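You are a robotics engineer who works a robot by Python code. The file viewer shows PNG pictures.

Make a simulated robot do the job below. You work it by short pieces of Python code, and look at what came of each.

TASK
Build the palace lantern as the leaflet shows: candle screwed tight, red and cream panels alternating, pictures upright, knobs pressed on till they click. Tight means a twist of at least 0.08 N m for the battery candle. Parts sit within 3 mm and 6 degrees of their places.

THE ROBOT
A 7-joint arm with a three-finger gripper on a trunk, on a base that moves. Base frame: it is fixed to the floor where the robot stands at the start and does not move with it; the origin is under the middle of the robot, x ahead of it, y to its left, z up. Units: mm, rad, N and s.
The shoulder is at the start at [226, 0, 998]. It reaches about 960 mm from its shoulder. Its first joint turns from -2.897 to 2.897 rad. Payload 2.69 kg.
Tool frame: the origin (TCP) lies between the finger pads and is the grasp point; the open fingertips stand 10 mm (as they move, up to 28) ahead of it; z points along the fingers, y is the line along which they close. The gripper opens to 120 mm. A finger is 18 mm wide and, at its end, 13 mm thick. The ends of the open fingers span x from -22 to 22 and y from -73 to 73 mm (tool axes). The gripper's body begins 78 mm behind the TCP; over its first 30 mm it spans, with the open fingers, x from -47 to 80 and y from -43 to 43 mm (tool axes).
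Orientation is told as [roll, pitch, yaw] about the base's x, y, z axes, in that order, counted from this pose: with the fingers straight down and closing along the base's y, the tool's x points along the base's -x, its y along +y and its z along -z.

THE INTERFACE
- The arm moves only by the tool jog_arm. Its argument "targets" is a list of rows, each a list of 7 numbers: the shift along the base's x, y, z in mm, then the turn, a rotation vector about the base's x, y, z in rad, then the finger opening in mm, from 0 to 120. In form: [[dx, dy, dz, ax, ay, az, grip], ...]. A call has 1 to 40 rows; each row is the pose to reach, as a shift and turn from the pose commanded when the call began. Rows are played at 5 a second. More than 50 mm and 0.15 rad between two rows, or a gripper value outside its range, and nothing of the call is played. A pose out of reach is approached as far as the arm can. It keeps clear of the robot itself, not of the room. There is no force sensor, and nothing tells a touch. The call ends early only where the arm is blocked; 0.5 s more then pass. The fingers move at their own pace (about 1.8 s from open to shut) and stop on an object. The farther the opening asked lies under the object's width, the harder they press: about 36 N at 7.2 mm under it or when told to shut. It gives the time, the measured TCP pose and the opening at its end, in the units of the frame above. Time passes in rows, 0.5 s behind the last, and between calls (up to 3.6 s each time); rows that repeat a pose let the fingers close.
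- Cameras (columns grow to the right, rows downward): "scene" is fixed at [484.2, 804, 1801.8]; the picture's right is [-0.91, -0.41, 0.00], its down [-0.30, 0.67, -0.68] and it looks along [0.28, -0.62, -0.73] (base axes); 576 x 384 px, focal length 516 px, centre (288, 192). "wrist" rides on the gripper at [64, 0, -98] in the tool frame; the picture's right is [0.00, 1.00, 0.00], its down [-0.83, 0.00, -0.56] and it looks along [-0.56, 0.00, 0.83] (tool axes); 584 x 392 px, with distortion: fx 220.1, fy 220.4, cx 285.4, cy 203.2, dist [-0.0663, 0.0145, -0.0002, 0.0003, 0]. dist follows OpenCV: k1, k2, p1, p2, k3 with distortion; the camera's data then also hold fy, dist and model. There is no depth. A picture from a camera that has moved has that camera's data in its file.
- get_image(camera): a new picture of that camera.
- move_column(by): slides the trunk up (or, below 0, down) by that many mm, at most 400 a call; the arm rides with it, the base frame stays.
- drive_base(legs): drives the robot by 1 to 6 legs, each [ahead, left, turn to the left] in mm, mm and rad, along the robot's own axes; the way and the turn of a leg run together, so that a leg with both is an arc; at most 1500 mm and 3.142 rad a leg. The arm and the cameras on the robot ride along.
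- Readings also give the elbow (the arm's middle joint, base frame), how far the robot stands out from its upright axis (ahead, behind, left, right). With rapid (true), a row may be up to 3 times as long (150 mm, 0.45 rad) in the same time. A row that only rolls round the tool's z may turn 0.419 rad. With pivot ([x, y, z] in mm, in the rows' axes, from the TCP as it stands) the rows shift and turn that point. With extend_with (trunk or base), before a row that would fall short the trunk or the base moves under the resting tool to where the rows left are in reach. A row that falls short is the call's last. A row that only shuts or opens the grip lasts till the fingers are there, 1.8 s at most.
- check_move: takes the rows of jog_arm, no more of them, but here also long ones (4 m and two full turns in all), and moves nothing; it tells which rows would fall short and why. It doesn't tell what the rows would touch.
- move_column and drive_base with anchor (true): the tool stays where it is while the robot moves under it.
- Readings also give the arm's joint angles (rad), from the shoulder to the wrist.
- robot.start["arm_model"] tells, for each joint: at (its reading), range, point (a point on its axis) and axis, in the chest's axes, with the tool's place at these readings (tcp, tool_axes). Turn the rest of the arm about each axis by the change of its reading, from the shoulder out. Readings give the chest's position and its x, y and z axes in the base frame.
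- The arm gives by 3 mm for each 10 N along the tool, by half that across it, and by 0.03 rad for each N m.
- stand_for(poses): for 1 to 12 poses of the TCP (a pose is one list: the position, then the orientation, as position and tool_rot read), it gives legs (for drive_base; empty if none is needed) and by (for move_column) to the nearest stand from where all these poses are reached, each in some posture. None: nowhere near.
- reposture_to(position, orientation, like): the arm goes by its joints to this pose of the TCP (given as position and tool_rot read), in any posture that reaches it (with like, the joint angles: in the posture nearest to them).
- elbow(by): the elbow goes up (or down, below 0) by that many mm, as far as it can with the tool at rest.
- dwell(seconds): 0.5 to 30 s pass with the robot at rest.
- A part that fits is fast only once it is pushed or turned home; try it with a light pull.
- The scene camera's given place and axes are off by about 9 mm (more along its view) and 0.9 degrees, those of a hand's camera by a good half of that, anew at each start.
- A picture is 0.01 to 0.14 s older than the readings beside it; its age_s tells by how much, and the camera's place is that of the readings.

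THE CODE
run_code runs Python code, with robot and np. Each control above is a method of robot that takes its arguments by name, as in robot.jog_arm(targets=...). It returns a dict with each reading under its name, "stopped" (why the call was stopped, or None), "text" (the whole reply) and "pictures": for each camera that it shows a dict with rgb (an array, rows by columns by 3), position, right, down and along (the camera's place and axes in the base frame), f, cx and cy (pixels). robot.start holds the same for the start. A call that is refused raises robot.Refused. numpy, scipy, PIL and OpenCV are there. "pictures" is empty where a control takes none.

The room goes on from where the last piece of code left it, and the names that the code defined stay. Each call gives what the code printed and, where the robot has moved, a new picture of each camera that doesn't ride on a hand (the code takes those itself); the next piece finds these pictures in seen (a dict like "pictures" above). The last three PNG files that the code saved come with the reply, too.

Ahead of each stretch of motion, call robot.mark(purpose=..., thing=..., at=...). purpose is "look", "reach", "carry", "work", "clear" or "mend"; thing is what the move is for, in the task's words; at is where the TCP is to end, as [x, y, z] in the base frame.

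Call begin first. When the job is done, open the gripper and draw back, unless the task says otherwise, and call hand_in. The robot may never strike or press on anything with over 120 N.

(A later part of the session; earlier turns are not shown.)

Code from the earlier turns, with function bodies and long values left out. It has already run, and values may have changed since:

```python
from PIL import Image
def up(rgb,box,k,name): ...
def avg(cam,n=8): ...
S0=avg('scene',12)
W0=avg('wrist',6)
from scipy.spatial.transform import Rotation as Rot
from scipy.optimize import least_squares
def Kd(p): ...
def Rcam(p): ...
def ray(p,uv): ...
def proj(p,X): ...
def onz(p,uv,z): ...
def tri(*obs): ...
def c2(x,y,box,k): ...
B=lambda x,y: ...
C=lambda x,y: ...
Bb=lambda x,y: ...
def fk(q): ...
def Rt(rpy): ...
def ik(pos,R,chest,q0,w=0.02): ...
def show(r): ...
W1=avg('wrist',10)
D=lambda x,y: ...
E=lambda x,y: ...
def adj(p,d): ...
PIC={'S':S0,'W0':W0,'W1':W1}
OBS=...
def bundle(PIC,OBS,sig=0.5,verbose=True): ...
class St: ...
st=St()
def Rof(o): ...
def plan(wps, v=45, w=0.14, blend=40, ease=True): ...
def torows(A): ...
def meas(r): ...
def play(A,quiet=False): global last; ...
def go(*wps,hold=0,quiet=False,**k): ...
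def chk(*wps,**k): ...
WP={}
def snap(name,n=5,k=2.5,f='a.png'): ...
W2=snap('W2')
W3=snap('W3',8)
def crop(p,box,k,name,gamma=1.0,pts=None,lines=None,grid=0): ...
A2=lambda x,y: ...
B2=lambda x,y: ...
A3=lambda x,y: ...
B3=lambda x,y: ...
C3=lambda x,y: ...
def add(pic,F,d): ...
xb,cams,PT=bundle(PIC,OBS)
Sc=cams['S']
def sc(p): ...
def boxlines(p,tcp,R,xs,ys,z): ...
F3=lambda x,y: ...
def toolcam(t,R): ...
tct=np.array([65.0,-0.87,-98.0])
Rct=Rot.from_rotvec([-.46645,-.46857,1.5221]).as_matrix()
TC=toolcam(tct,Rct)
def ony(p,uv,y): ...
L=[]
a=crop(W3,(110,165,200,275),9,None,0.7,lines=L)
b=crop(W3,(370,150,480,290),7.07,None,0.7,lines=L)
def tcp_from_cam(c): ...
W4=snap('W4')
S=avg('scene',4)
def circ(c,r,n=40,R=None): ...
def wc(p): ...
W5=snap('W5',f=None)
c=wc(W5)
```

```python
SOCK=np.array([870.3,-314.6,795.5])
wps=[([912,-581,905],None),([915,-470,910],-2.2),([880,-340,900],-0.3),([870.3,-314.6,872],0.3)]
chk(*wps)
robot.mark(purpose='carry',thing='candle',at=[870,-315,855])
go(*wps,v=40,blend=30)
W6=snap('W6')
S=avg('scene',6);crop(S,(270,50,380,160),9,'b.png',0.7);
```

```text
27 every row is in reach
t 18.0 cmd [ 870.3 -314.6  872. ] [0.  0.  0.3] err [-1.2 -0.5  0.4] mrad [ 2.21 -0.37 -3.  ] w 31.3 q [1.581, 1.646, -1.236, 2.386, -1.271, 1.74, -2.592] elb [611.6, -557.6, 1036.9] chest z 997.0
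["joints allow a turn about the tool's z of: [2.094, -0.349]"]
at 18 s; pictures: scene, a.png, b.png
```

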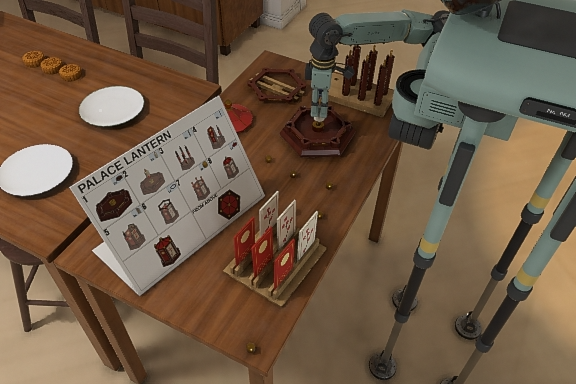

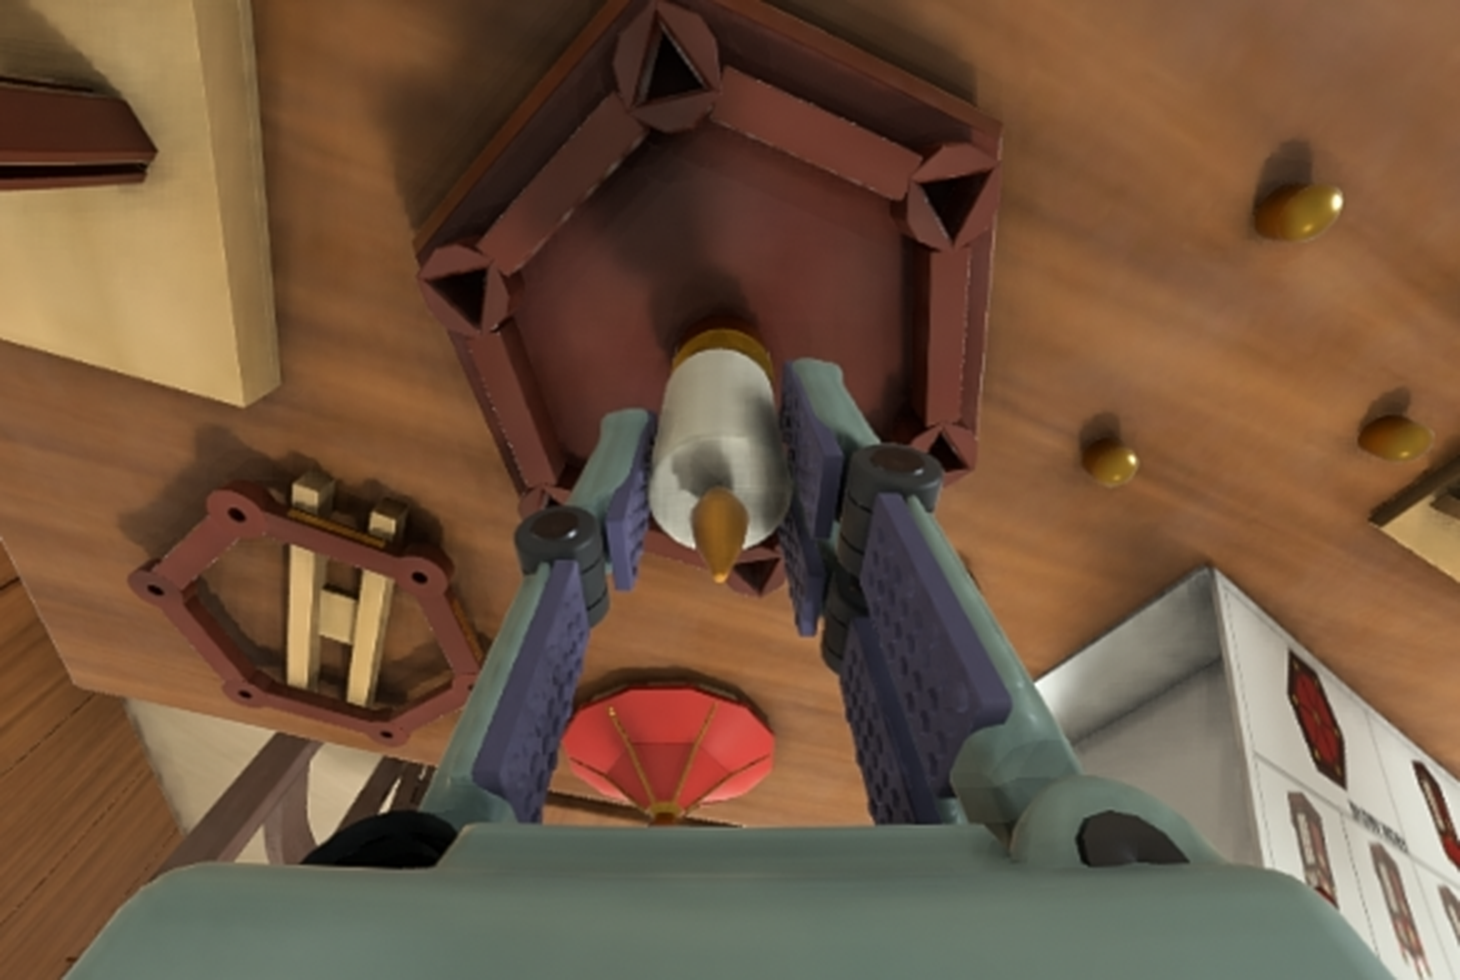

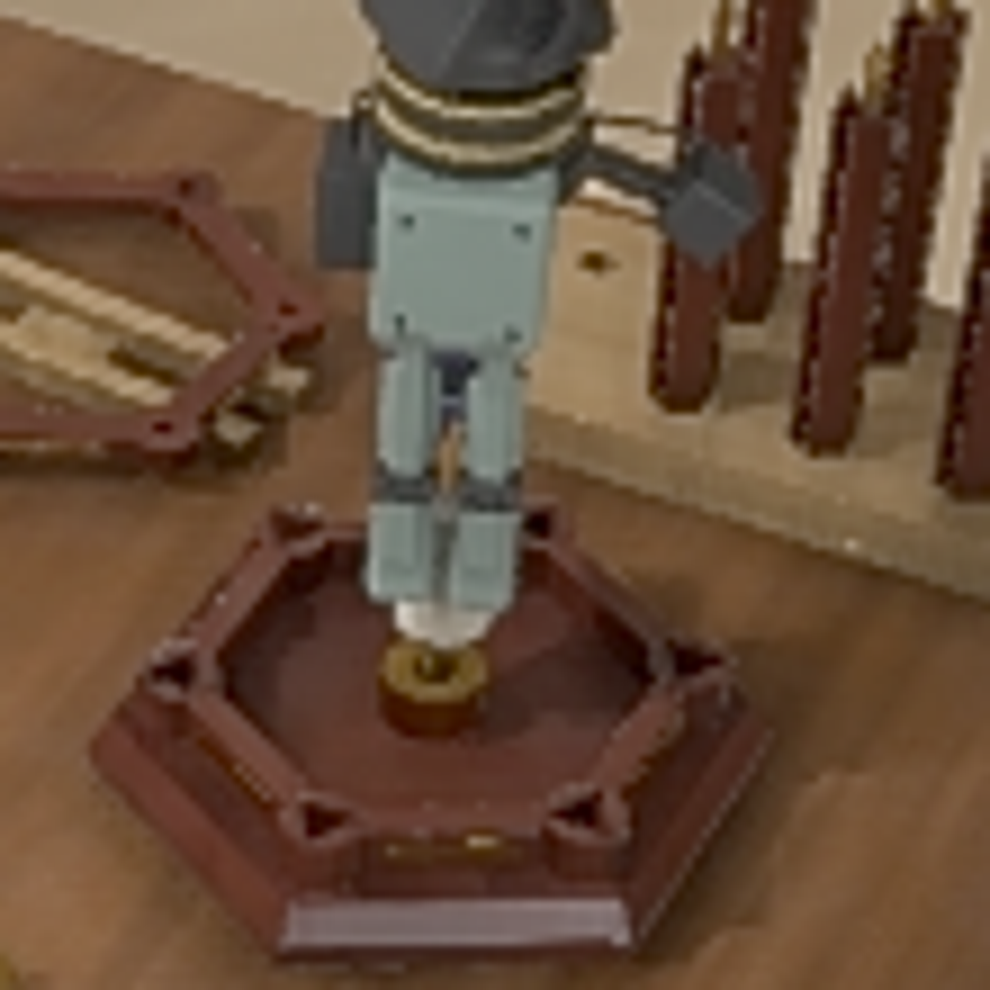

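```python
from scipy.ndimage import map_coordinates, gaussian_filter
def pol(r,a,z): return np.array([r*np.cos(a),r*np.sin(a),z])
def seg(a,b,n,t0=.12,t1=.88):
    t=np.linspace(t0,t1,n)[:,None];d=(b-a)/np.linalg.norm(b-a);return a+(b-a)*t,np.tile(d,(n,1))
BM=dict(cx=870.4,cy=-314.6,th=np.radians(86.8),z=795.5,R=85.2,rf=12.8,Rb=115.5,zb=762.5,Rt=108.,zt=777.5,rw=7.,zr=795.,rs=17.)
def base_edges(m,parts='fbrt'):
    P=[];T=[];c=np.array([m['cx'],m['cy'],0])
    def ad(a,b,n,*t):
        p,d=seg(a+c,b+c,n,*t);P.append(p);T.append(d)
    for i in range(6):
        a=m['th']+i*np.pi/3;a2=a+np.pi/3;s=pol(m['R'],a,m['z'])
        if 'f' in parts:
            for j in range(3): ad(s+pol(m['rf'],a+j*2*np.pi/3,0),s+pol(m['rf'],a+(j+1)*2*np.pi/3,0),6,.2,.8)
        if 'b' in parts: ad(pol(m['Rb'],a,m['zb']),pol(m['Rb'],a2,m['zb']),14,.05,.95)
        if 't' in parts: ad(pol(m['Rt'],a,m['zt']),pol(m['Rt'],a2,m['zt']),10,.05,.95)
        if 'r' in parts:
            n=pol(1,a+np.pi/6,0)
            for sg in (-1,1): ad(pol(m['R'],a,m['zr'])+sg*m['rw']*n,pol(m['R'],a2,m['zr'])+sg*m['rw']*n,10,.22,.78)
    return np.concatenate(P),np.concatenate(T)
def prep(p):
    if 'L' not in p:
        f=np.sqrt(p['rgb'].astype(float)/255);p['L']=np.stack([gaussian_filter(f[...,i],.5) for i in range(3)],-1)
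    return p['L']
def samp(L,uv): return np.stack([map_coordinates(L[...,i],[uv[...,1]-.5,uv[...,0]-.5],order=1,mode='nearest') for i in range(3)],-1)
def reddish(c): return (c[...,0]>c[...,1]*1.02)&(c[...,0]>c[...,2]*1.05)
def find_edges(p,cam,P,T,rng=2.0,thr=0.02,ok=reddish):
    L=prep(p);uv=proj(cam,P);t=proj(cam,P+T*.2)-uv;t/=np.linalg.norm(t,axis=1)[:,None];n=np.stack([-t[:,1],t[:,0]],1)
    s=np.arange(-rng-.75,rng+.76,.125)
    c=np.mean([samp(L,uv[:,None]+n[:,None]*s[None,:,None]+t[:,None]*k) for k in (-.8,0,.8)],0)
    g=np.linalg.norm(c[:,12:]-c[:,:-12],axis=2);ss=s[6:-6];i=g.argmax(1);gm=g.max(1)
    w=np.clip(g-0.8*gm[:,None],0,None)*(np.abs(ss[None]-ss[i][:,None])<1);off=(w*ss).sum(1)/(w.sum(1)+1e-9)
    zc=((P-cam['position'])@Rcam(cam));H,W=L.shape[:2]
    good=(gm>thr)&(i>0)&(i<len(ss)-1)&(uv[:,0]>3)&(uv[:,0]<W-3)&(uv[:,1]>3)&(uv[:,1]<H-3)&(zc[:,2]>10)&(np.linalg.norm(zc[:,:2],axis=1)<2*zc[:,2])
    if ok is not None: good&=ok(c[:,0])&ok(c[:,-1])
    return uv+n*off[:,None],n,good
def mv(cam,d,c0):
    # move the camera in world axes, turning about c0
    q=dict(cam);R=Rot.from_rotvec(d[3:]).as_matrix();q['position']=R@(cam['position']-c0)+c0+d[:3];q['right'],q['down'],q['along']=(R@Rcam(cam)).T;return q
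W6c=wc(W6);W4c=wc(W4)
views=[(W1,cams['W1']),(W2,cams['W2']),(W3,cams['W3']),(W4,W4c),(W6,W6c)]
keys=list(BM);x=np.r_[[BM[k] for k in keys],np.zeros(6*len(views))]
def unp(x):
    m=dict(zip(keys,x));return m,[mv(c,x[len(keys)+6*i:len(keys)+6*i+6],tcp_from_cam(c)[0]) for i,(p,c) in enumerate(views)]
for it,rng in enumerate((2,1.5,1.2,1.2)):
    m,cs=unp(x);P,T=base_edges(m);Ed=[find_edges(p,c,P,T,rng) for (p,_),c in zip(views,cs)]
    def f(x):
        m,cs=unp(x);P,T=base_edges(m)
        r=[(((proj(c,P)-e)*n).sum(1)[g])/.4 for c,(e,n,g) in zip(cs,Ed)]
        r.append((x[len(keys):].reshape(-1,6)/[.4,.4,.4,.001,.001,.001]).ravel());r.append([(m['rs']-17)])
        return np.concatenate(r)
    s=least_squares(f,x,loss='cauchy',x_scale='jac');x=s.x
m,cs=unp(x);print({k:round(v,3) for k,v in m.items()},np.degrees(m['th']));print(x[len(keys):].reshape(-1,6)*[1,1,1,1e3,1e3,1e3],np.median(np.abs(s.fun))*.4)
BM=m;c6=cs[-1]
P,T=base_edges(BM)
crop(W6,(160,0,410,250),5,'a.png',0.6,pts=proj(c6,P));
```

```text
{'cx': np.float64(870.383), 'cy': np.float64(-312.76), 'th': np.float64(1.517), 'z': np.float64(797.243), 'R': np.float64(85.013), 'rf': np.float64(11.703), 'Rb': np.float64(115.733), 'zb': np.float64(766.133), 'Rt': np.float64(107.887), 'zt': np.float64(779.146), 'rw': np.float64(6.074), 'zr': np.float64(796.541), 'rs': np.float64(17.0)} 86.89634421644423
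[[-0.01  0.02 -0.26 -0.36 -2.18 -0.83]
 [ 0.11  1.55  0.93  0.24 -0.15 -0.5 ]
 [ 0.13  0.03 -0.06  6.62 -0.66  0.14]
 [-1.29  2.81 -0.03 -0.32 -0.27  0.42]
 [-1.52 -0.33  1.1   0.2  -7.24  0.39]] 0.1813530266860401
at 18 s; pictures: a.png
```

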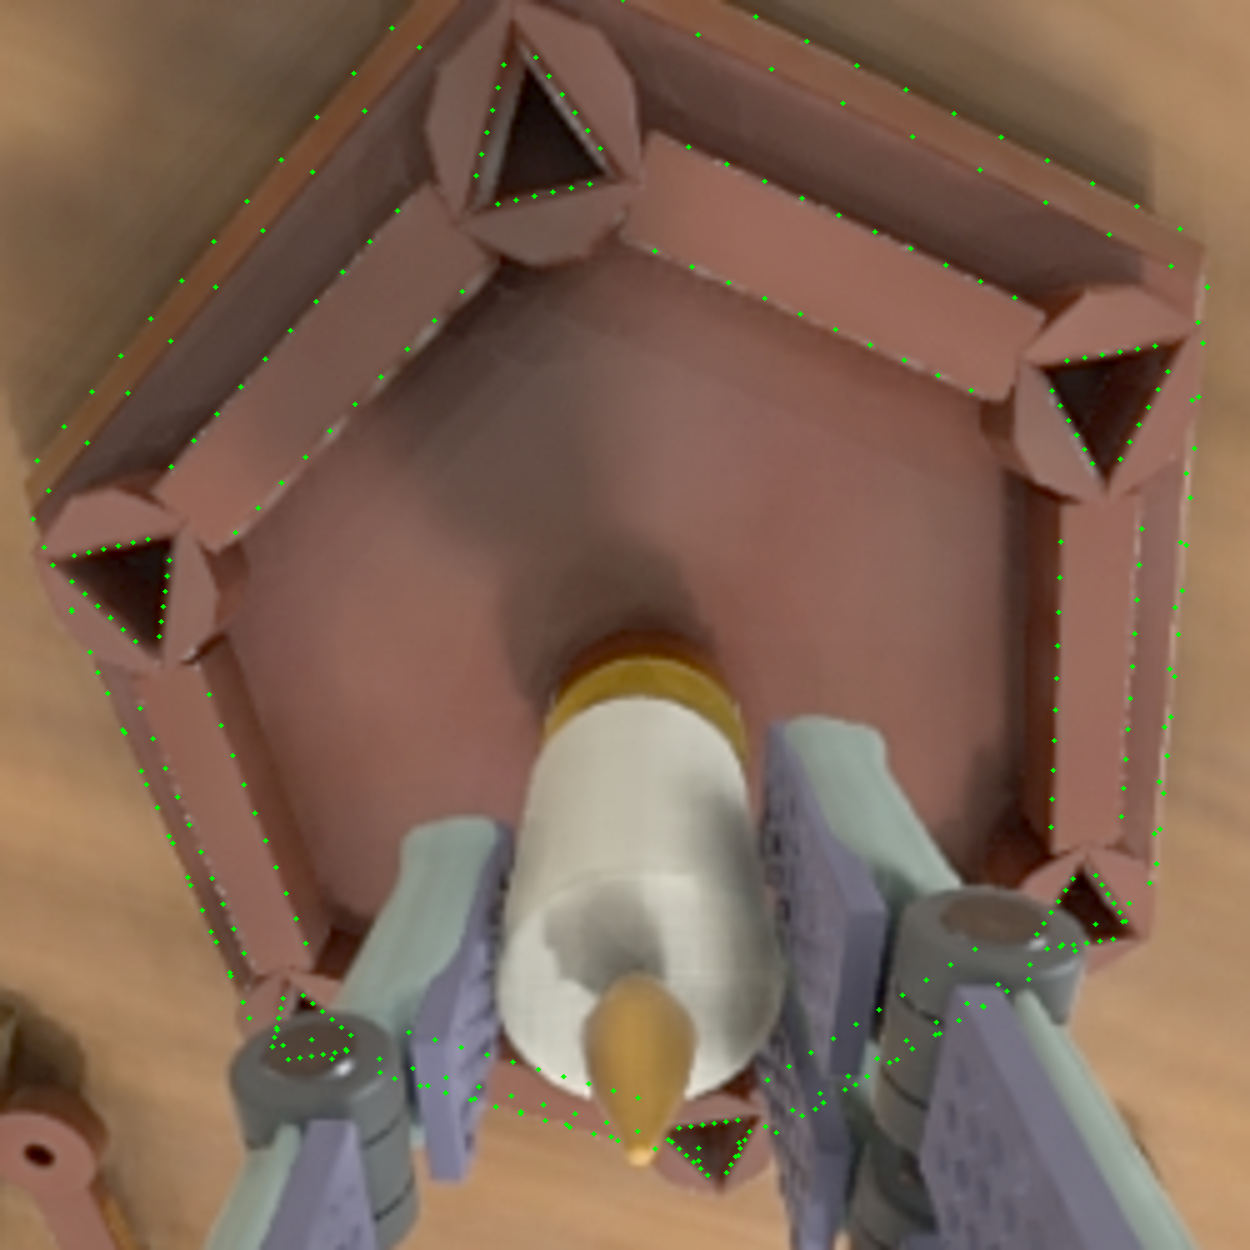

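```python
A6=lambda x,y:c2(x,y,(160,0),5)
add('W6',A6,dict(s210o=(516,15),s210l=(460,217),s210r=(625,186),s150o=(1195,333),s150l=(1028,360),s150r=(1107,495),s270o=(40,556),s270l=(163,660),s270r=(185,527),s90o=(1140,938),s90l=(1085,860),s30o=(722,1190),s30l=(768,1113),b150=(1205,245),b270=(26,485)))
add('W6',D,dict(h5=(236,514),h2=(420,578),h6=(156,589),h4=(245,694),h3=(387,734),blkb=(245,405),leafbr=(1212,566)))
add('W4',D,dict(blkb=(391,291),blkc=(835,304),s270o=(197,571),s270l=(112,539),s270r=(156,593)))
W0.update(tcp=np.array([532.4,213.5,980.3]),Rtool=Rt([-0.001,0,0.001]));W1.update(tcp=np.array([886.4,15.3,980.8]),Rtool=Rt([0,-0.001,0.005]))
PIC.update(W4=W4,W6=W6)
PADS=[((352,108),(8.5,-60,10)),((375,190),(-8.5,-60,10)),((1058,42),(21.5,60,10)),((1032,133),(4.3,60,10)),((1020,172),(-4.3,60,10)),((996,243),(-21.5,60,10))]
bk=['cx','cy','th','z','R','rf','Rb','zb','Rt','zt','zs']
def bpt(m,n):
    import re
    c=np.array([m['cx'],m['cy'],0])
    if n=='sock':return c+[0,0,m['zs']]
    g=re.fullmatch(r'([sbt])(\d+)([olr]?)',n)
    if not g:return None
    a=m['th']+np.radians(int(g[2])-90)
    if g[1]=='s':return c+pol(m['R'],a,m['z'])+pol(m['rf'],a+{'o':0,'l':1,'r':-1}[g[3]]*2*np.pi/3,0)
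    return c+(pol(m['Rb'],a,m['zb']) if g[1]=='b' else pol(m['Rt'],a,m['zt']))
def camof(p,t,R,tc=None,Rc=None):
    tc=tct if tc is None else tc;Rc=Rct if Rc is None else Rc
    q=dict(p);q['position']=t+R@tc;q['right'],q['down'],q['along']=(R@Rc).T;q['T']=t;q['RT']=R;return q
def rob(r,c=2.): return np.sign(r)*np.sqrt(2*c*c*(np.sqrt(1+(r/c)**2)-1))
def bundle2():
    m0=dict(cx=870.4,cy=-314.6,th=np.radians(86.8),z=795.5,R=85.2,rf=12.8,Rb=115.5,zb=762.5,Rt=108.,zt=777.5,zs=795.5)
    free=[n for n in OBS if bpt(m0,n) is None and len(OBS[n])>1];wn=[k for k in PIC if k[0]=='W']
    base={k:wc(PIC[k]) for k in wn};base['S']=Sc
    X0=np.array([tri(*[(base[k],uv) for k,uv in OBS[n].items()])[0] for n in free]);o=12+len(bk);o2=o+6*len(wn)
    def un(x):
        tc=tct+x[6:9];Rc=Rot.from_rotvec(x[9:12]).as_matrix()@Rct;cs={'S':adj(S0,x[:6])}
        for i,k in enumerate(wn):
            d=x[o+6*i:o+6*i+6];cs[k]=camof(PIC[k],base[k]['T']+d[:3],Rot.from_rotvec(d[3:]).as_matrix()@base[k]['RT'],tc,Rc)
        m=dict(zip(bk,x[12:o]));X=dict(zip(free,x[o2:].reshape(-1,3)))
        for n in OBS:
            b=bpt(m,n)
            if b is not None:X[n]=b
        return cs,m,X,tc,Rc
    def f(x):
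        cs,m,X,tc,Rc=un(x);r=[]
        for k in PIC:
            ns=[n for n in X if k in OBS[n]]
            r.append(rob(((proj(cs[k],[X[n] for n in ns])-np.array([OBS[n][k] for n in ns]))/.45).ravel()))
        r.append(((proj(toolcam(tc,Rc),[b for a,b in PADS])-np.array([F3(*a) for a,b in PADS]))/.8).ravel())
        r+=[x[:3]/9,x[3:6]/.016,x[6:9]/3,x[9:12]/.01,(x[o:o2].reshape(-1,6)/[.7,.7,.7,.0015,.0015,.0015]).ravel()]
        for k in wn:
            if 'cmd' in PIC[k]: r.append((cs[k]['T']-PIC[k]['cmd'][0])/.7)
        return np.concatenate(r)
    s=least_squares(f,np.r_[xb[:6],np.zeros(6),[m0[k] for k in bk],np.zeros(6*len(wn)),X0.ravel()],x_scale='jac')
    cs,m,X,tc,Rc=un(s.x);print('cost',s.cost,len(s.fun),'tc',tc,s.x[9:12]*1e3);print({k:round(float(v),3) for k,v in m.items()})
    for i,k in enumerate(wn):
        ns=[n for n in X if k in OBS[n]];e=proj(cs[k],[X[n] for n in ns])-np.array([OBS[n][k] for n in ns])
        print(k,s.x[o+6*i:o+6*i+6]*[1,1,1,1e3,1e3,1e3],'rms',np.sqrt((e**2).mean()).round(2),[(n,ee.round(1).tolist()) for n,ee in zip(ns,e) if np.abs(ee).max()>1.2])
        if 'cmd' in PIC[k]:print('    vs cmd',cs[k]['T']-PIC[k]['cmd'][0],Rot.from_matrix(cs[k]['RT']@Rof(PIC[k]['cmd'][1]).T).as_rotvec()*1e3)
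    return cs,m,X,tc,Rc
cs,m,X,tc,Rc=bundle2()
for n in X:
    if bpt(m,n) is None:print(n,X[n],end='; ')
```

```text
cost 156.42313584227708 422 tc [ 65.8   -0.66 -97.94] [ 2.11  0.06 -1.53]
{'cx': 870.549, 'cy': -313.007, 'th': 1.518, 'z': 796.001, 'R': 84.926, 'rf': 13.082, 'Rb': 115.408, 'zb': 763.421, 'Rt': 107.445, 'zt': 777.154, 'zs': 795.965}
W0 [ 0.25 -0.17  0.01  0.46 -0.49  0.26] rms 0.26 []
W1 [ 0.05  0.45 -0.44  0.47  0.68  0.97] rms 0.44 [('s90l', [-1.8, -0.5])]
W2 [ 0.38  0.66  0.08  0.1  -0.47 -0.53] rms 0.49 [('s330o', [-1.4, 0.7]), ('b150', [-0.1, -1.7])]
    vs cmd [-0.53 -0.46  0.28] [ 4.89  0.98 -0.55]
W3 [-0.39  0.62  0.17  0.38 -0.29 -0.66] rms 0.5 [('s30l', [-1.4, -0.3]), ('s150r', [-0.6, -1.8])]
    vs cmd [ 0.54 -0.68 -0.43] [ 2.94 -3.49  0.37]
W4 [-0.33  0.07  0.82 -0.18  0.21 -1.11] rms 0.82 [('s270o', [-1.4, -0.3]), ('s270l', [2.1, 0.1])]
    vs cmd [ 0.55  0.47 -0.86] [ 3.42  0.98 -0.85]
W6 [ 0.11 -0.27  0.17 -1.12 -0.68  0.61] rms 0.53 [('s90l', [0.3, -1.7]), ('s270l', [-0.3, 1.5]), ('s210r', [1.4, -0.9])]
    vs cmd [-0.56 -0.73  0.17] [ 1.17 -0.45 -2.6 ]
kc [738.97 386.62 754.36]; k2 [ 868.63 -128.48  753.64]; k1 [ 959.94 -156.29  750.99]; rack1 [719.76 266.64 757.19]; rack2 [689.08  71.23 755.44]; rack3 [890.07 239.34 754.26]; r1a [747.9  248.16 892.65]; r1b [734.07 176.72 894.44]; c1a [730.62 154.13 894.37]; c1b [716.84  83.86 895.99]; r3b [843.19 159.23 892.94]; r3a [855.15 229.76 893.24]; c3b [827.84  63.14 893.18]; c3a [837.96 135.63 893.55]; leafbr [906.28 -21.76 751.66]; h1 [1089.06 -378.42  780.39]; h2 [1017.3  -421.46  771.73]; h3 [1163.97 -444.26  770.79]; h4 [1150.61 -528.71  771.38]; p1 [ 855.9  -518.42  933.88]; p2 [ 800.82 -515.82  933.45]; p3 [ 745.6  -514.11  932.96]; p4 [ 853.06 -578.03  933.68]; p5 [ 797.92 -575.84  933.65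]; p6 [ 743.42 -574.12  933.35]; blka [ 715.96 -481.11  775.08]; blkb [ 944.17 -491.98  771.71]; blkc [ 940.11 -611.43  772.46]; ctop [ 911.25 -580.46  822.37]; flame [ 910.76 -577.73  852.13]; blkd [ 710.31 -602.39  772.26]; h5 [1003.96 -505.46  772.08]; h6 [1070.18 -558.86  771.64];
at 18 s; pictures: none, as the robot has not moved
```

```python
BM2=m;CS=cs;PT=X;Sc=cs['S']
# keep the reading-to-TCP conversion, update the hand-eye
tct_old,Rct_old=tct.copy(),Rct.copy();tct,Rct=tc,Rc;TC=toolcam(tct,Rct)
def wc(p):
    c=adj(p,xb[6:12]);R1=Rcam(c)@Rct_old.T;t1=c['position']-R1@tct_old
    R=Rot.from_matrix([R1,p['Rtool']]).mean().as_matrix();t=(t1+p['tcp'])/2
    return camof(p,t,R)
def tcp_from_cam(c):
    R=Rcam(c)@Rct.T;return c['position']-R@tct,R
SOCK=np.array([m['cx'],m['cy'],796.])
def arcfit(p,cam,c0,r,angs,free=(0,1),rng=2.5,ok=None,Rm=np.eye(3),its=3):
    c=np.array(list(c0)+[r],float);a=np.array(angs)
    def pts(c): return c[:3]+np.stack([np.cos(a),np.sin(a),0*a],1)@Rm.T*c[3]
    T=np.stack([-np.sin(a),np.cos(a),0*a],1)@Rm.T
    for it in range(its):
        e,n,g=find_edges(p,cam,pts(c),T,rng if it==0 else 1.2,ok=ok)
        def f(x):
            d=c.copy();d[list(free)]=x;return rob(((proj(cam,pts(d))-e)*n).sum(1)[g]/.3)
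        s=least_squares(f,c[list(free)]);c[list(free)]=s.x
    return c,g.sum(),np.sqrt((s.fun**2).mean())*.3
print(arcfit(W2,CS['W2'],SOCK,17,np.linspace(0,6.28,40),(0,1,3)))
print(arcfit(W3,CS['W3'],SOCK,17,np.linspace(0,6.28,40),(0,1,3)))
print(arcfit(W6,CS['W6'],SOCK,17,np.linspace(-1,1,20)+np.pi+.3,(0,1)))
cb=arcfit(W6,TC,[0,0,53],16,np.linspace(-1.2,1.2,30),(0,1));print('bottom',cb)
ct=arcfit(W6,TC,[0,0,3],16,np.r_[np.linspace(1.6,2.5,10),-np.linspace(1.6,2.5,10)],(0,1));print('top',ct)
crop(W6,(245,115,335,245),9,'a.png',0.7,lines=[proj(CS['W6'],circ(SOCK,17)),proj(TC,circ(cb[0][:3],16)),proj(TC,circ(ct[0][:3],16))]);
c=CS['W6'];print('candle bottom in world',c['T']+c['RT']@cb[0][:3])
```

```text
(array([ 870.32, -313.08,  796.  ,   17.19]), np.int64(40), np.float64(0.08063371988583677))
(array([ 870.  , -313.18,  796.  ,   17.08]), np.int64(40), np.float64(0.1124806531507307))
(array([ 870.44, -313.15,  796.  ,   17.  ]), np.int64(20), np.float64(0.16528799899672966))
bottom (array([ 0.82,  0.4 , 53.  , 16.  ]), np.int64(30), np.float64(0.07967628609782813))
top (array([ 0.76,  0.39,  3.  , 16.  ]), np.int64(20), np.float64(0.3205612329763163))
candle bottom in world [ 868.86 -315.12  819.17]
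at 18 s; pictures: a.png
```

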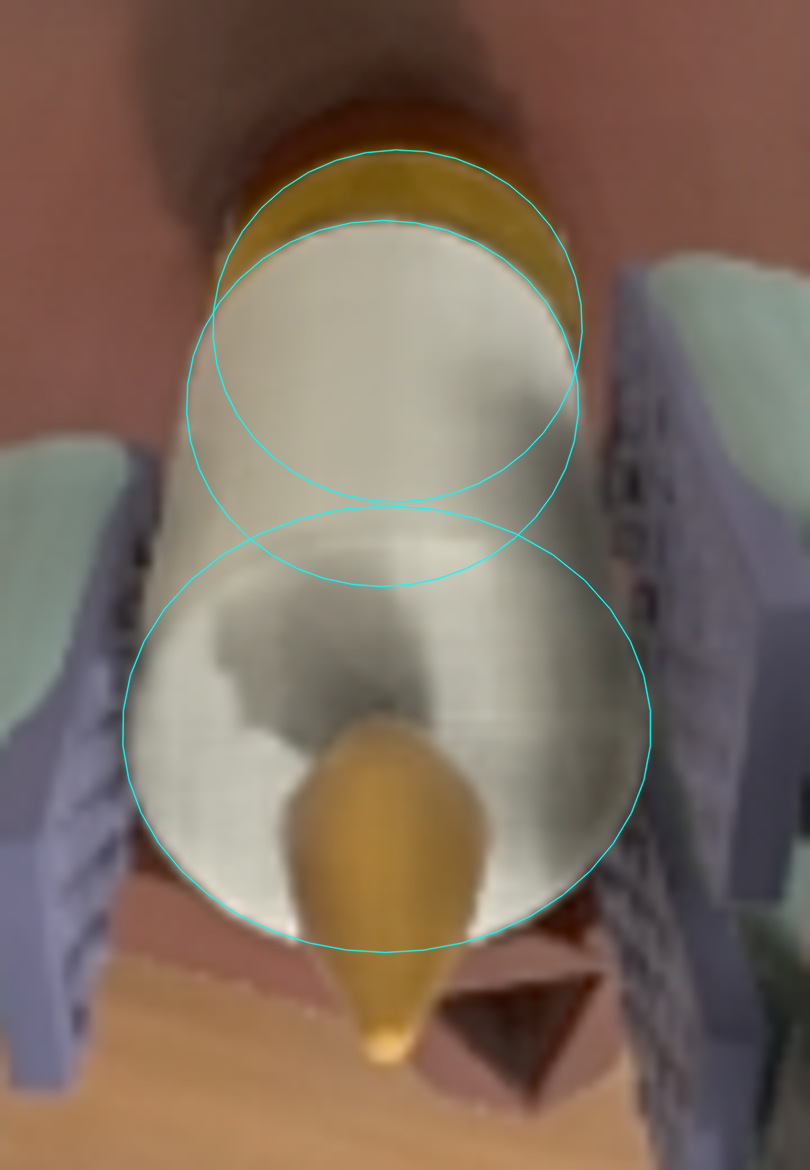

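```python
def candle_state(name,f='a.png'):
    p=snap(name,6,f=None);c=wc(p);yaw=st.o[2]
    cb=arcfit(p,TC,[.8,.4,53],16,np.linspace(-1.2,1.2,30),(1,2))
    ct=arcfit(p,TC,[.8,.4,3],16,np.r_[np.linspace(1.6,2.5,10),-np.linspace(1.6,2.5,10)],(1,2))
    # pose of the base seen from the hand
    b=fit_base(p,c)
    w=c['T']+c['RT']@cb[0][:3]
    print('candle in hand: bottom',cb[0][:3],'top',ct[0][:3],'| TCP',c['T'],'| base dx dy dz dyaw(deg)',b[:3],np.degrees(b[3]).round(2),'| gap',(w[2]-796-b[2]).round(2),'off',w[:2]-SOCK[:2]-b[:2])
    m=dict(BMe);m['cx']+=b[0];m['cy']+=b[1];m['th']+=b[3]
    for k in ('z','zb','zt','zr'):m[k]+=b[2]
    crop(p,(120,0,460,260),4,f,0.7,pts=proj(c,base_edges(m,'rb')[0]));return p
# edge model with the poses held fixed
BMe=dict(BM);BMe.update(cx=SOCK[0],cy=SOCK[1],th=BM2['th'],R=85.,z=796.,zr=795.5,rw=6.1,Rb=115.5,zb=764.,Rt=107.7,zt=777.5)
kk=['rw','zr','Rb','zb','th','cx','cy'];vs=['W1','W2','W3','W4','W6']
for it in range(3):
    P,T=base_edges(BMe,'rb');Ed=[find_edges(PIC[k],CS[k],P,T,1.5) for k in vs]
    def f(x):
        m=dict(BMe);m.update(zip(kk,x));P,T=base_edges(m,'rb')
        return np.concatenate([rob(((proj(CS[k],P)-e)*n).sum(1)[g]/.3,1) for k,(e,n,g) in zip(vs,Ed)])
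    s=least_squares(f,[BMe[k] for k in kk],x_scale='jac');BMe.update(zip(kk,s.x))
print({k:round(float(BMe[k]),3) for k in kk})
def fit_base(p,c,x0=None,parts='rb'):
    x=np.zeros(4) if x0 is None else np.array(x0,float)
    def ed(x):
        m=dict(BMe);m['cx']+=x[0];m['cy']+=x[1];m['th']+=x[3]
        for k in ('z','zb','zt','zr'):m[k]+=x[2]
        return base_edges(m,parts)
    for rng in (3,2,1.2,1.2):
        P,T=ed(x);e,n,g=find_edges(p,c,P,T,rng)
        x=least_squares(lambda x:rob(((proj(c,ed(x)[0])-e)*n).sum(1)[g]/.3,1),x).x
    return x
for k in vs:print(k,fit_base(PIC[k],CS[k]))
go(([871.4,-312.8,869],None),([871.4,-312.8,859],None),v=5,blend=2)
candle_state('C1');
```

```text
{'rw': 6.129, 'zr': 795.632, 'Rb': 115.925, 'zb': 765.096, 'th': 1.519, 'cx': 870.577, 'cy': -313.013}
W1 [0.07 0.7  0.44 0.  ]
W2 [-0.25 -0.01  0.    0.  ]
W3 [-0.8   0.53 -0.69 -0.  ]
W4 [ 1.38 -2.38  2.05 -0.01]
W6 [ 0.15 -0.12 -0.09 -0.  ]
t 19.2 cmd [ 871.4 -312.8  859. ] [0.  0.  0.3] err [1.4 0.7 0.5] mrad [ 2.21 -0.37 -3.  ] w 31.3 q [1.576, 1.632, -1.272, 2.396, -1.307, 1.724, -2.585] elb [613.5, -556.1, 1029.3] chest z 997.0
["joints allow a turn about the tool's z of: [2.443, -0.349]"]
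candle in hand: bottom [ 0.8   0.43 53.18] top [0.8  0.35 2.96] | TCP [ 871.86 -312.02  858.98] | base dx dy dz dyaw(deg) [0.71 1.22 0.25] -0.15 | gap 9.55 off [-0.29  0.08]
at 19 s; pictures: scene, a.png
```

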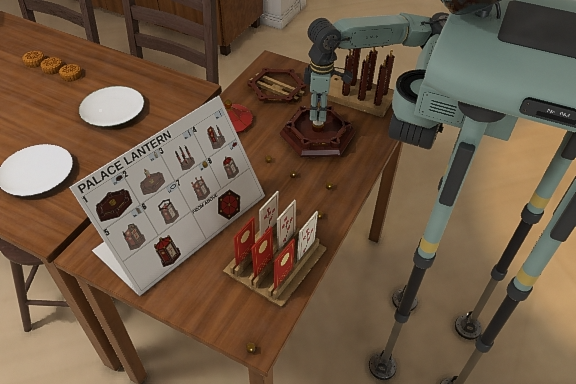

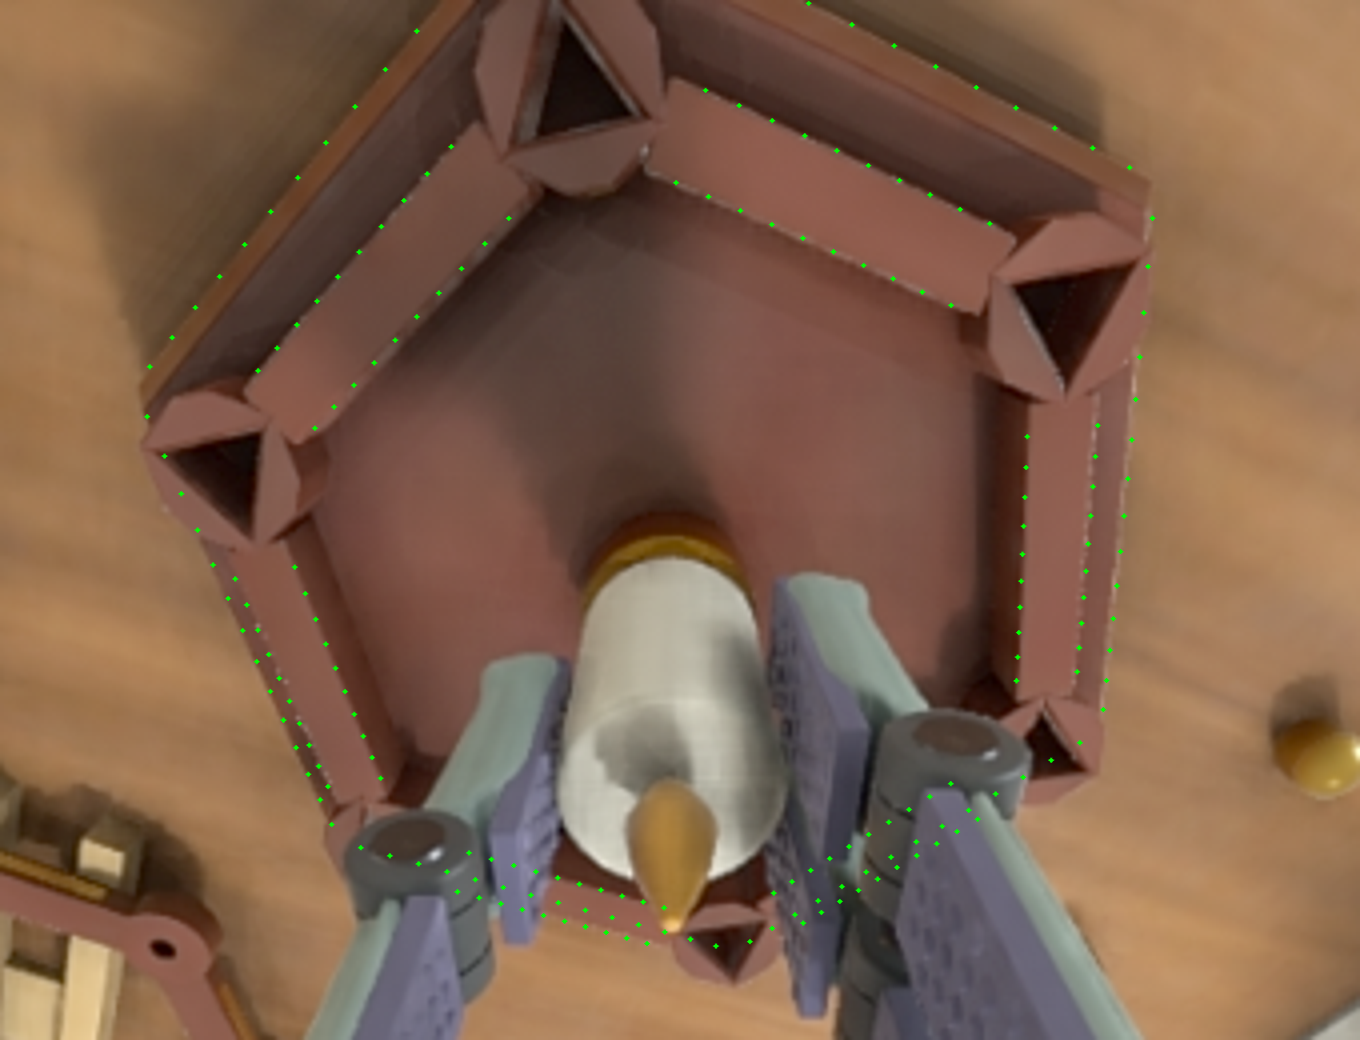

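```python
go(([871.4,-312.8,853],None),v=3)
candle_state('C2');
```

```text
t 20.1 cmd [ 871.4 -312.8  853. ] [0.  0.  0.3] err [0.  0.7 3. ] mrad [ 1.54 -1.62 -3.  ] w 31.3 q [1.578, 1.628, -1.279, 2.4, -1.316, 1.723, -2.585] elb [615.4, -559.0, 1027.6] chest z 997.2
["joints allow a turn about the tool's z of: [2.618, -0.349]"]
candle in hand: bottom [ 0.8   0.33 53.45] top [0.8  0.42 3.19] | TCP [ 871.02 -312.26  856.13] | base dx dy dz dyaw(deg) [ 0.15  1.05 -0.33] -0.13 | gap 7.01 off [-0.52 -0.15]
at 20 s; pictures: scene, a.png
```

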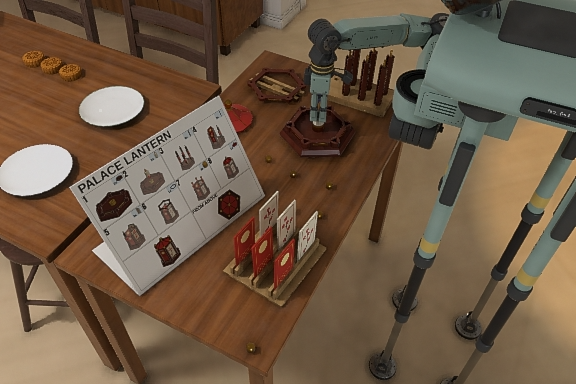

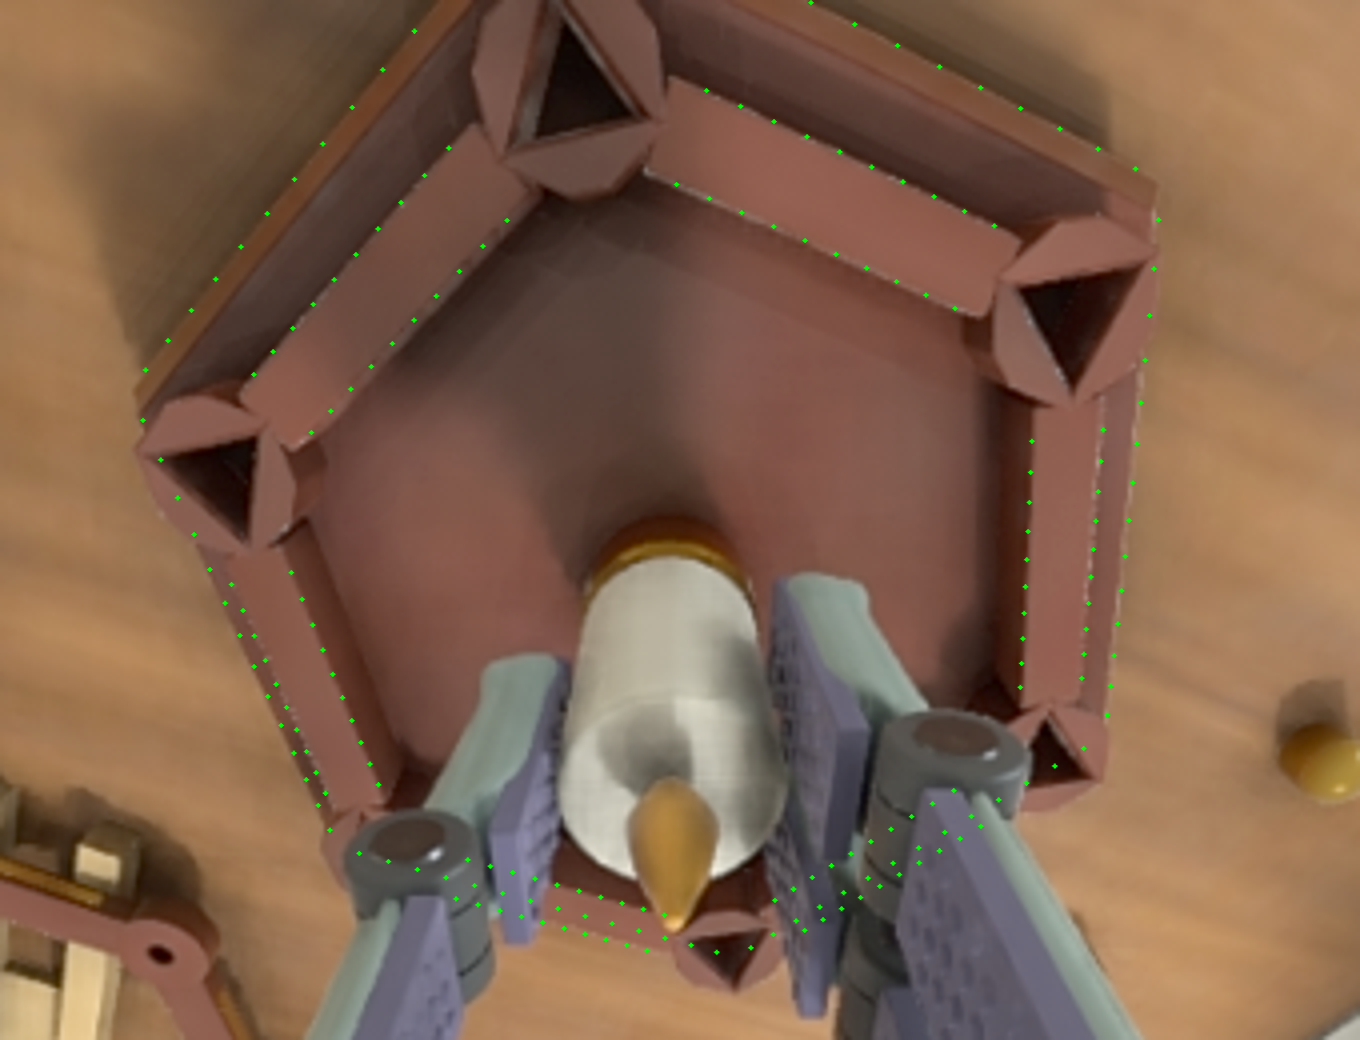

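```python
def roll(p,yaw,w=0.3,g=None,quiet=False):
    y0=st.o[2];g=st.g if g is None else g;sg=np.sign(yaw-y0)
    n=int(np.ceil((abs(yaw-y0)-.12)/w));ys=np.r_[y0+sg*.12,np.linspace(y0+sg*.12,yaw,n+1)[1:]]
    A=np.array([[*p,0,0,y,g] for y in ys]);return play(A,quiet)
robot.mark(purpose='work',thing='candle',at=[871,-313,850])
roll([870.9,-312.7,853.3],-2.6)
candle_state('C3');
```

```text
t 22.7 cmd [ 870.9 -312.7  853.3] [ 0.   0.  -2.6] err [-1.4  0.2  1.2] mrad [ 1.54  3.26 -0.  ] w 31.3 q [1.642, 1.88, -1.375, 2.403, -1.218, 1.473, 0.234] elb [589.8, -540.2, 1117.2] chest z 998.1
["joints allow a turn about the tool's z of: [0.524, -3.316]"]
candle in hand: bottom [ 0.8   0.28 52.62] top [0.8  0.24 2.92] | TCP [ 869.8  -312.9   854.96] | base dx dy dz dyaw(deg) [-0.84 -0.23 -0.26] -0.25 | gap 6.59 off [0.8  0.51]
at 23 s; pictures: scene, a.png
```

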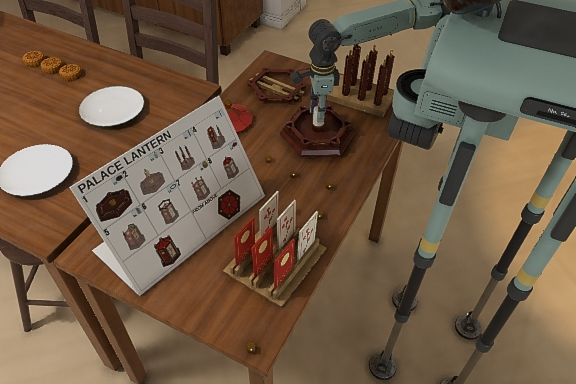

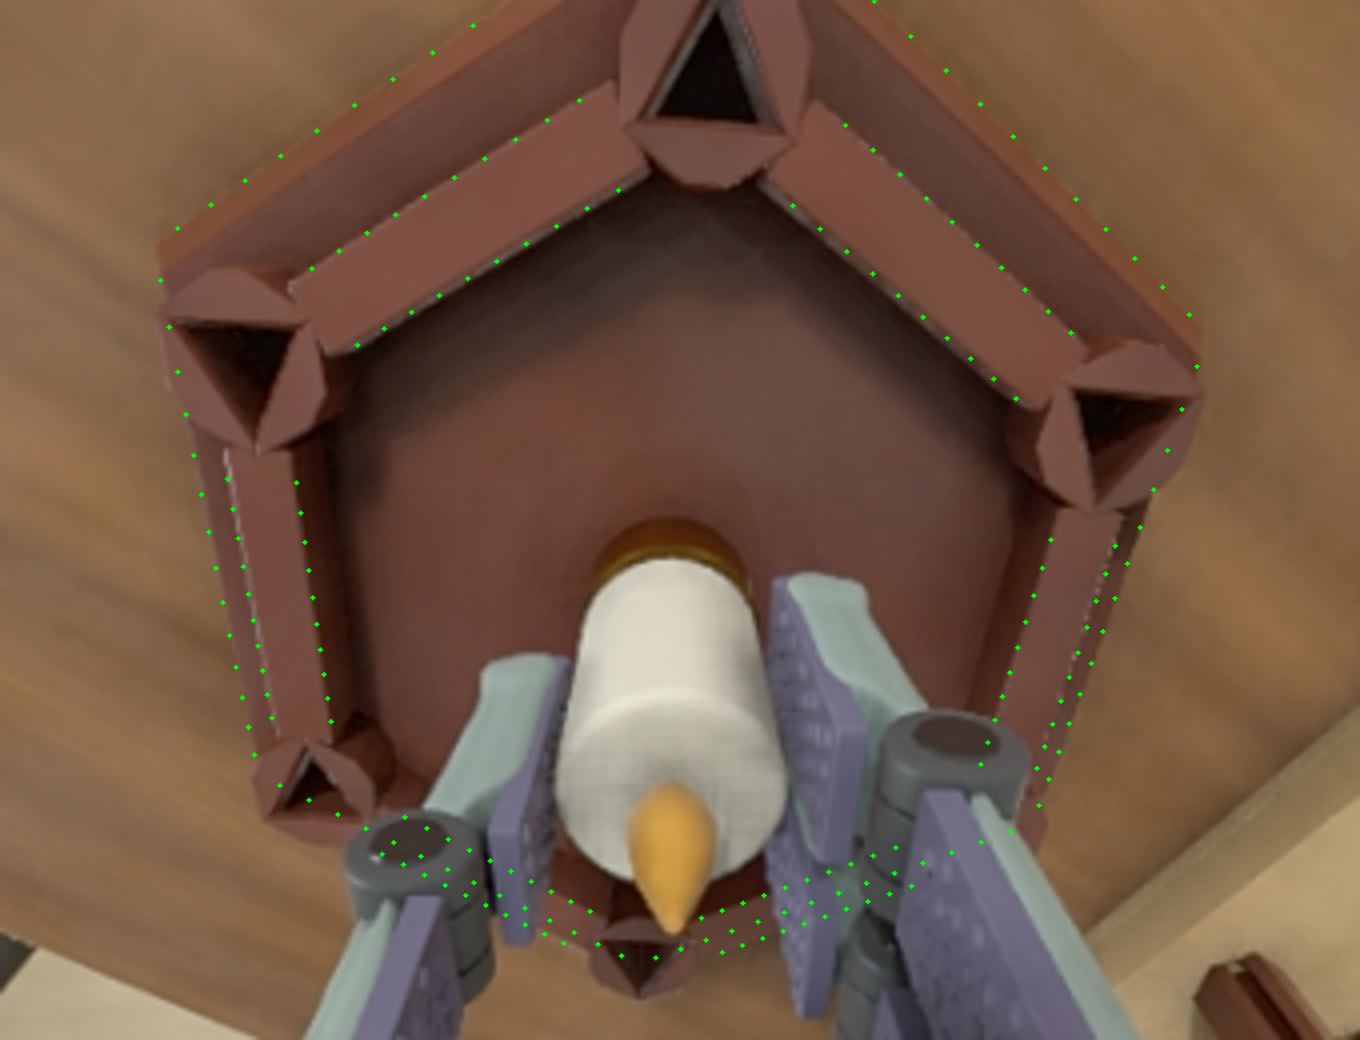

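```python
chk((None,-5.25)); chk((None,-5.45))
roll([870.9,-312.7,852.3],-5.25)
candle_state('C4');
```

```text
20 every row is in reach
22 would fall short: row 22 (row 22: the arm would meet the robot's body; short by 0.0 mm and 0.052 rad; another posture of the arm reaches the last pose; with extend_with the robot looks for a place from which the rows are in reach)
t 25.1 cmd [ 870.9 -312.7  852.3] [ 0.    0.   -5.25] err [1.  0.3 1.2] mrad [0.67 3.09 1.81] w 31.3 q [1.655, 1.944, -1.401, 2.403, -1.194, 1.405, 2.861] elb [587.5, -532.3, 1136.8] chest z 998.1
["joints allow a turn about the tool's z of: [0.0, -5.934]"]
candle in hand: bottom [ 0.8   0.37 51.53] top [0.8  0.4  1.94] | TCP [ 870.97 -312.9   853.69] | base dx dy dz dyaw(deg) [-0.02  0.41 -0.54] 0.0 | gap 6.7 off [-0.4  -0.73]
at 25 s; pictures: scene, a.png
```

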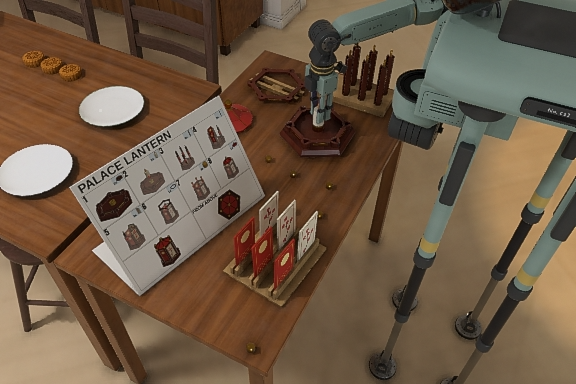

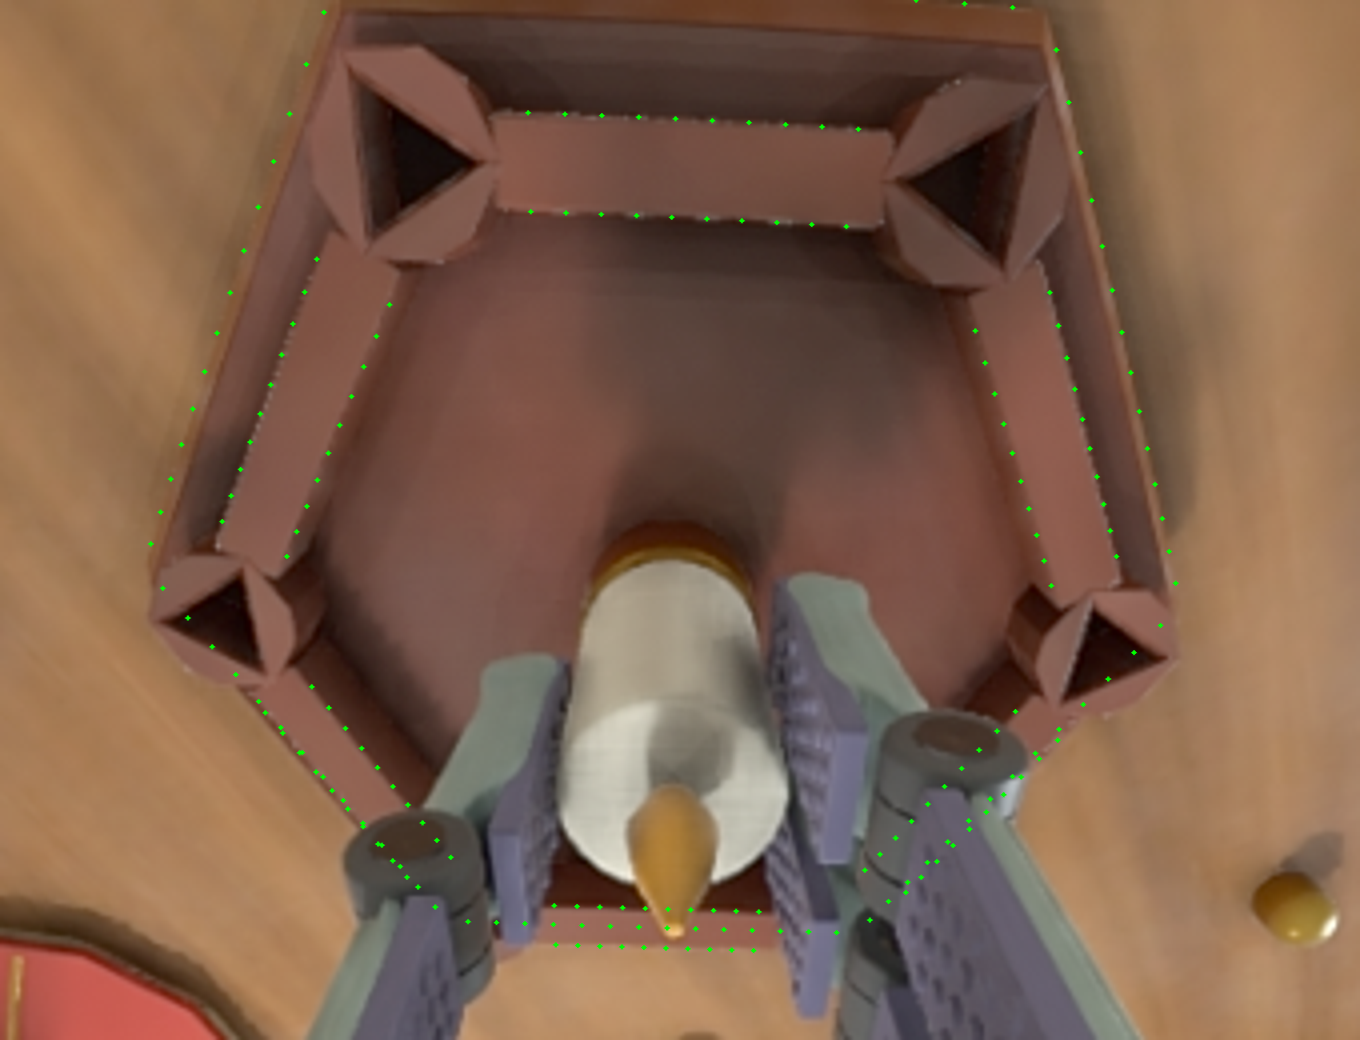

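```python
def hp(p,box,k=6,s=3,gain=14):
    g=p['rgb'].astype(float).mean(2);h=(g-gaussian_filter(g,s))/gaussian_filter(g,s)*gain*128+128
    im=Image.fromarray(np.clip(h,0,255).astype(np.uint8)).crop(box);return np.array(im.resize((im.width*k,im.height*k),Image.BICUBIC))
C4=avg('wrist',30)
Image.fromarray(np.hstack([hp(p,(252,125,324,240),6,1.5) for p in (WP['W6'],WP['C2'],WP['C3'],C4)])).save('a.png')
S=avg('scene',20)
crop(S,(303,95,335,140),24,'b.png',0.7,lines=[proj(Sc,circ(SOCK,17)),proj(Sc,circ(SOCK+[0,0,6.7],16))]);
Image.fromarray(np.hstack([crop(p,(255,120,322,175),7,None,0.6) for p in (WP['C1'],WP['C2'],WP['C3'],C4)])).save('c.png')
```

```text
at 25 s; pictures: a.png, b.png, c.png
```

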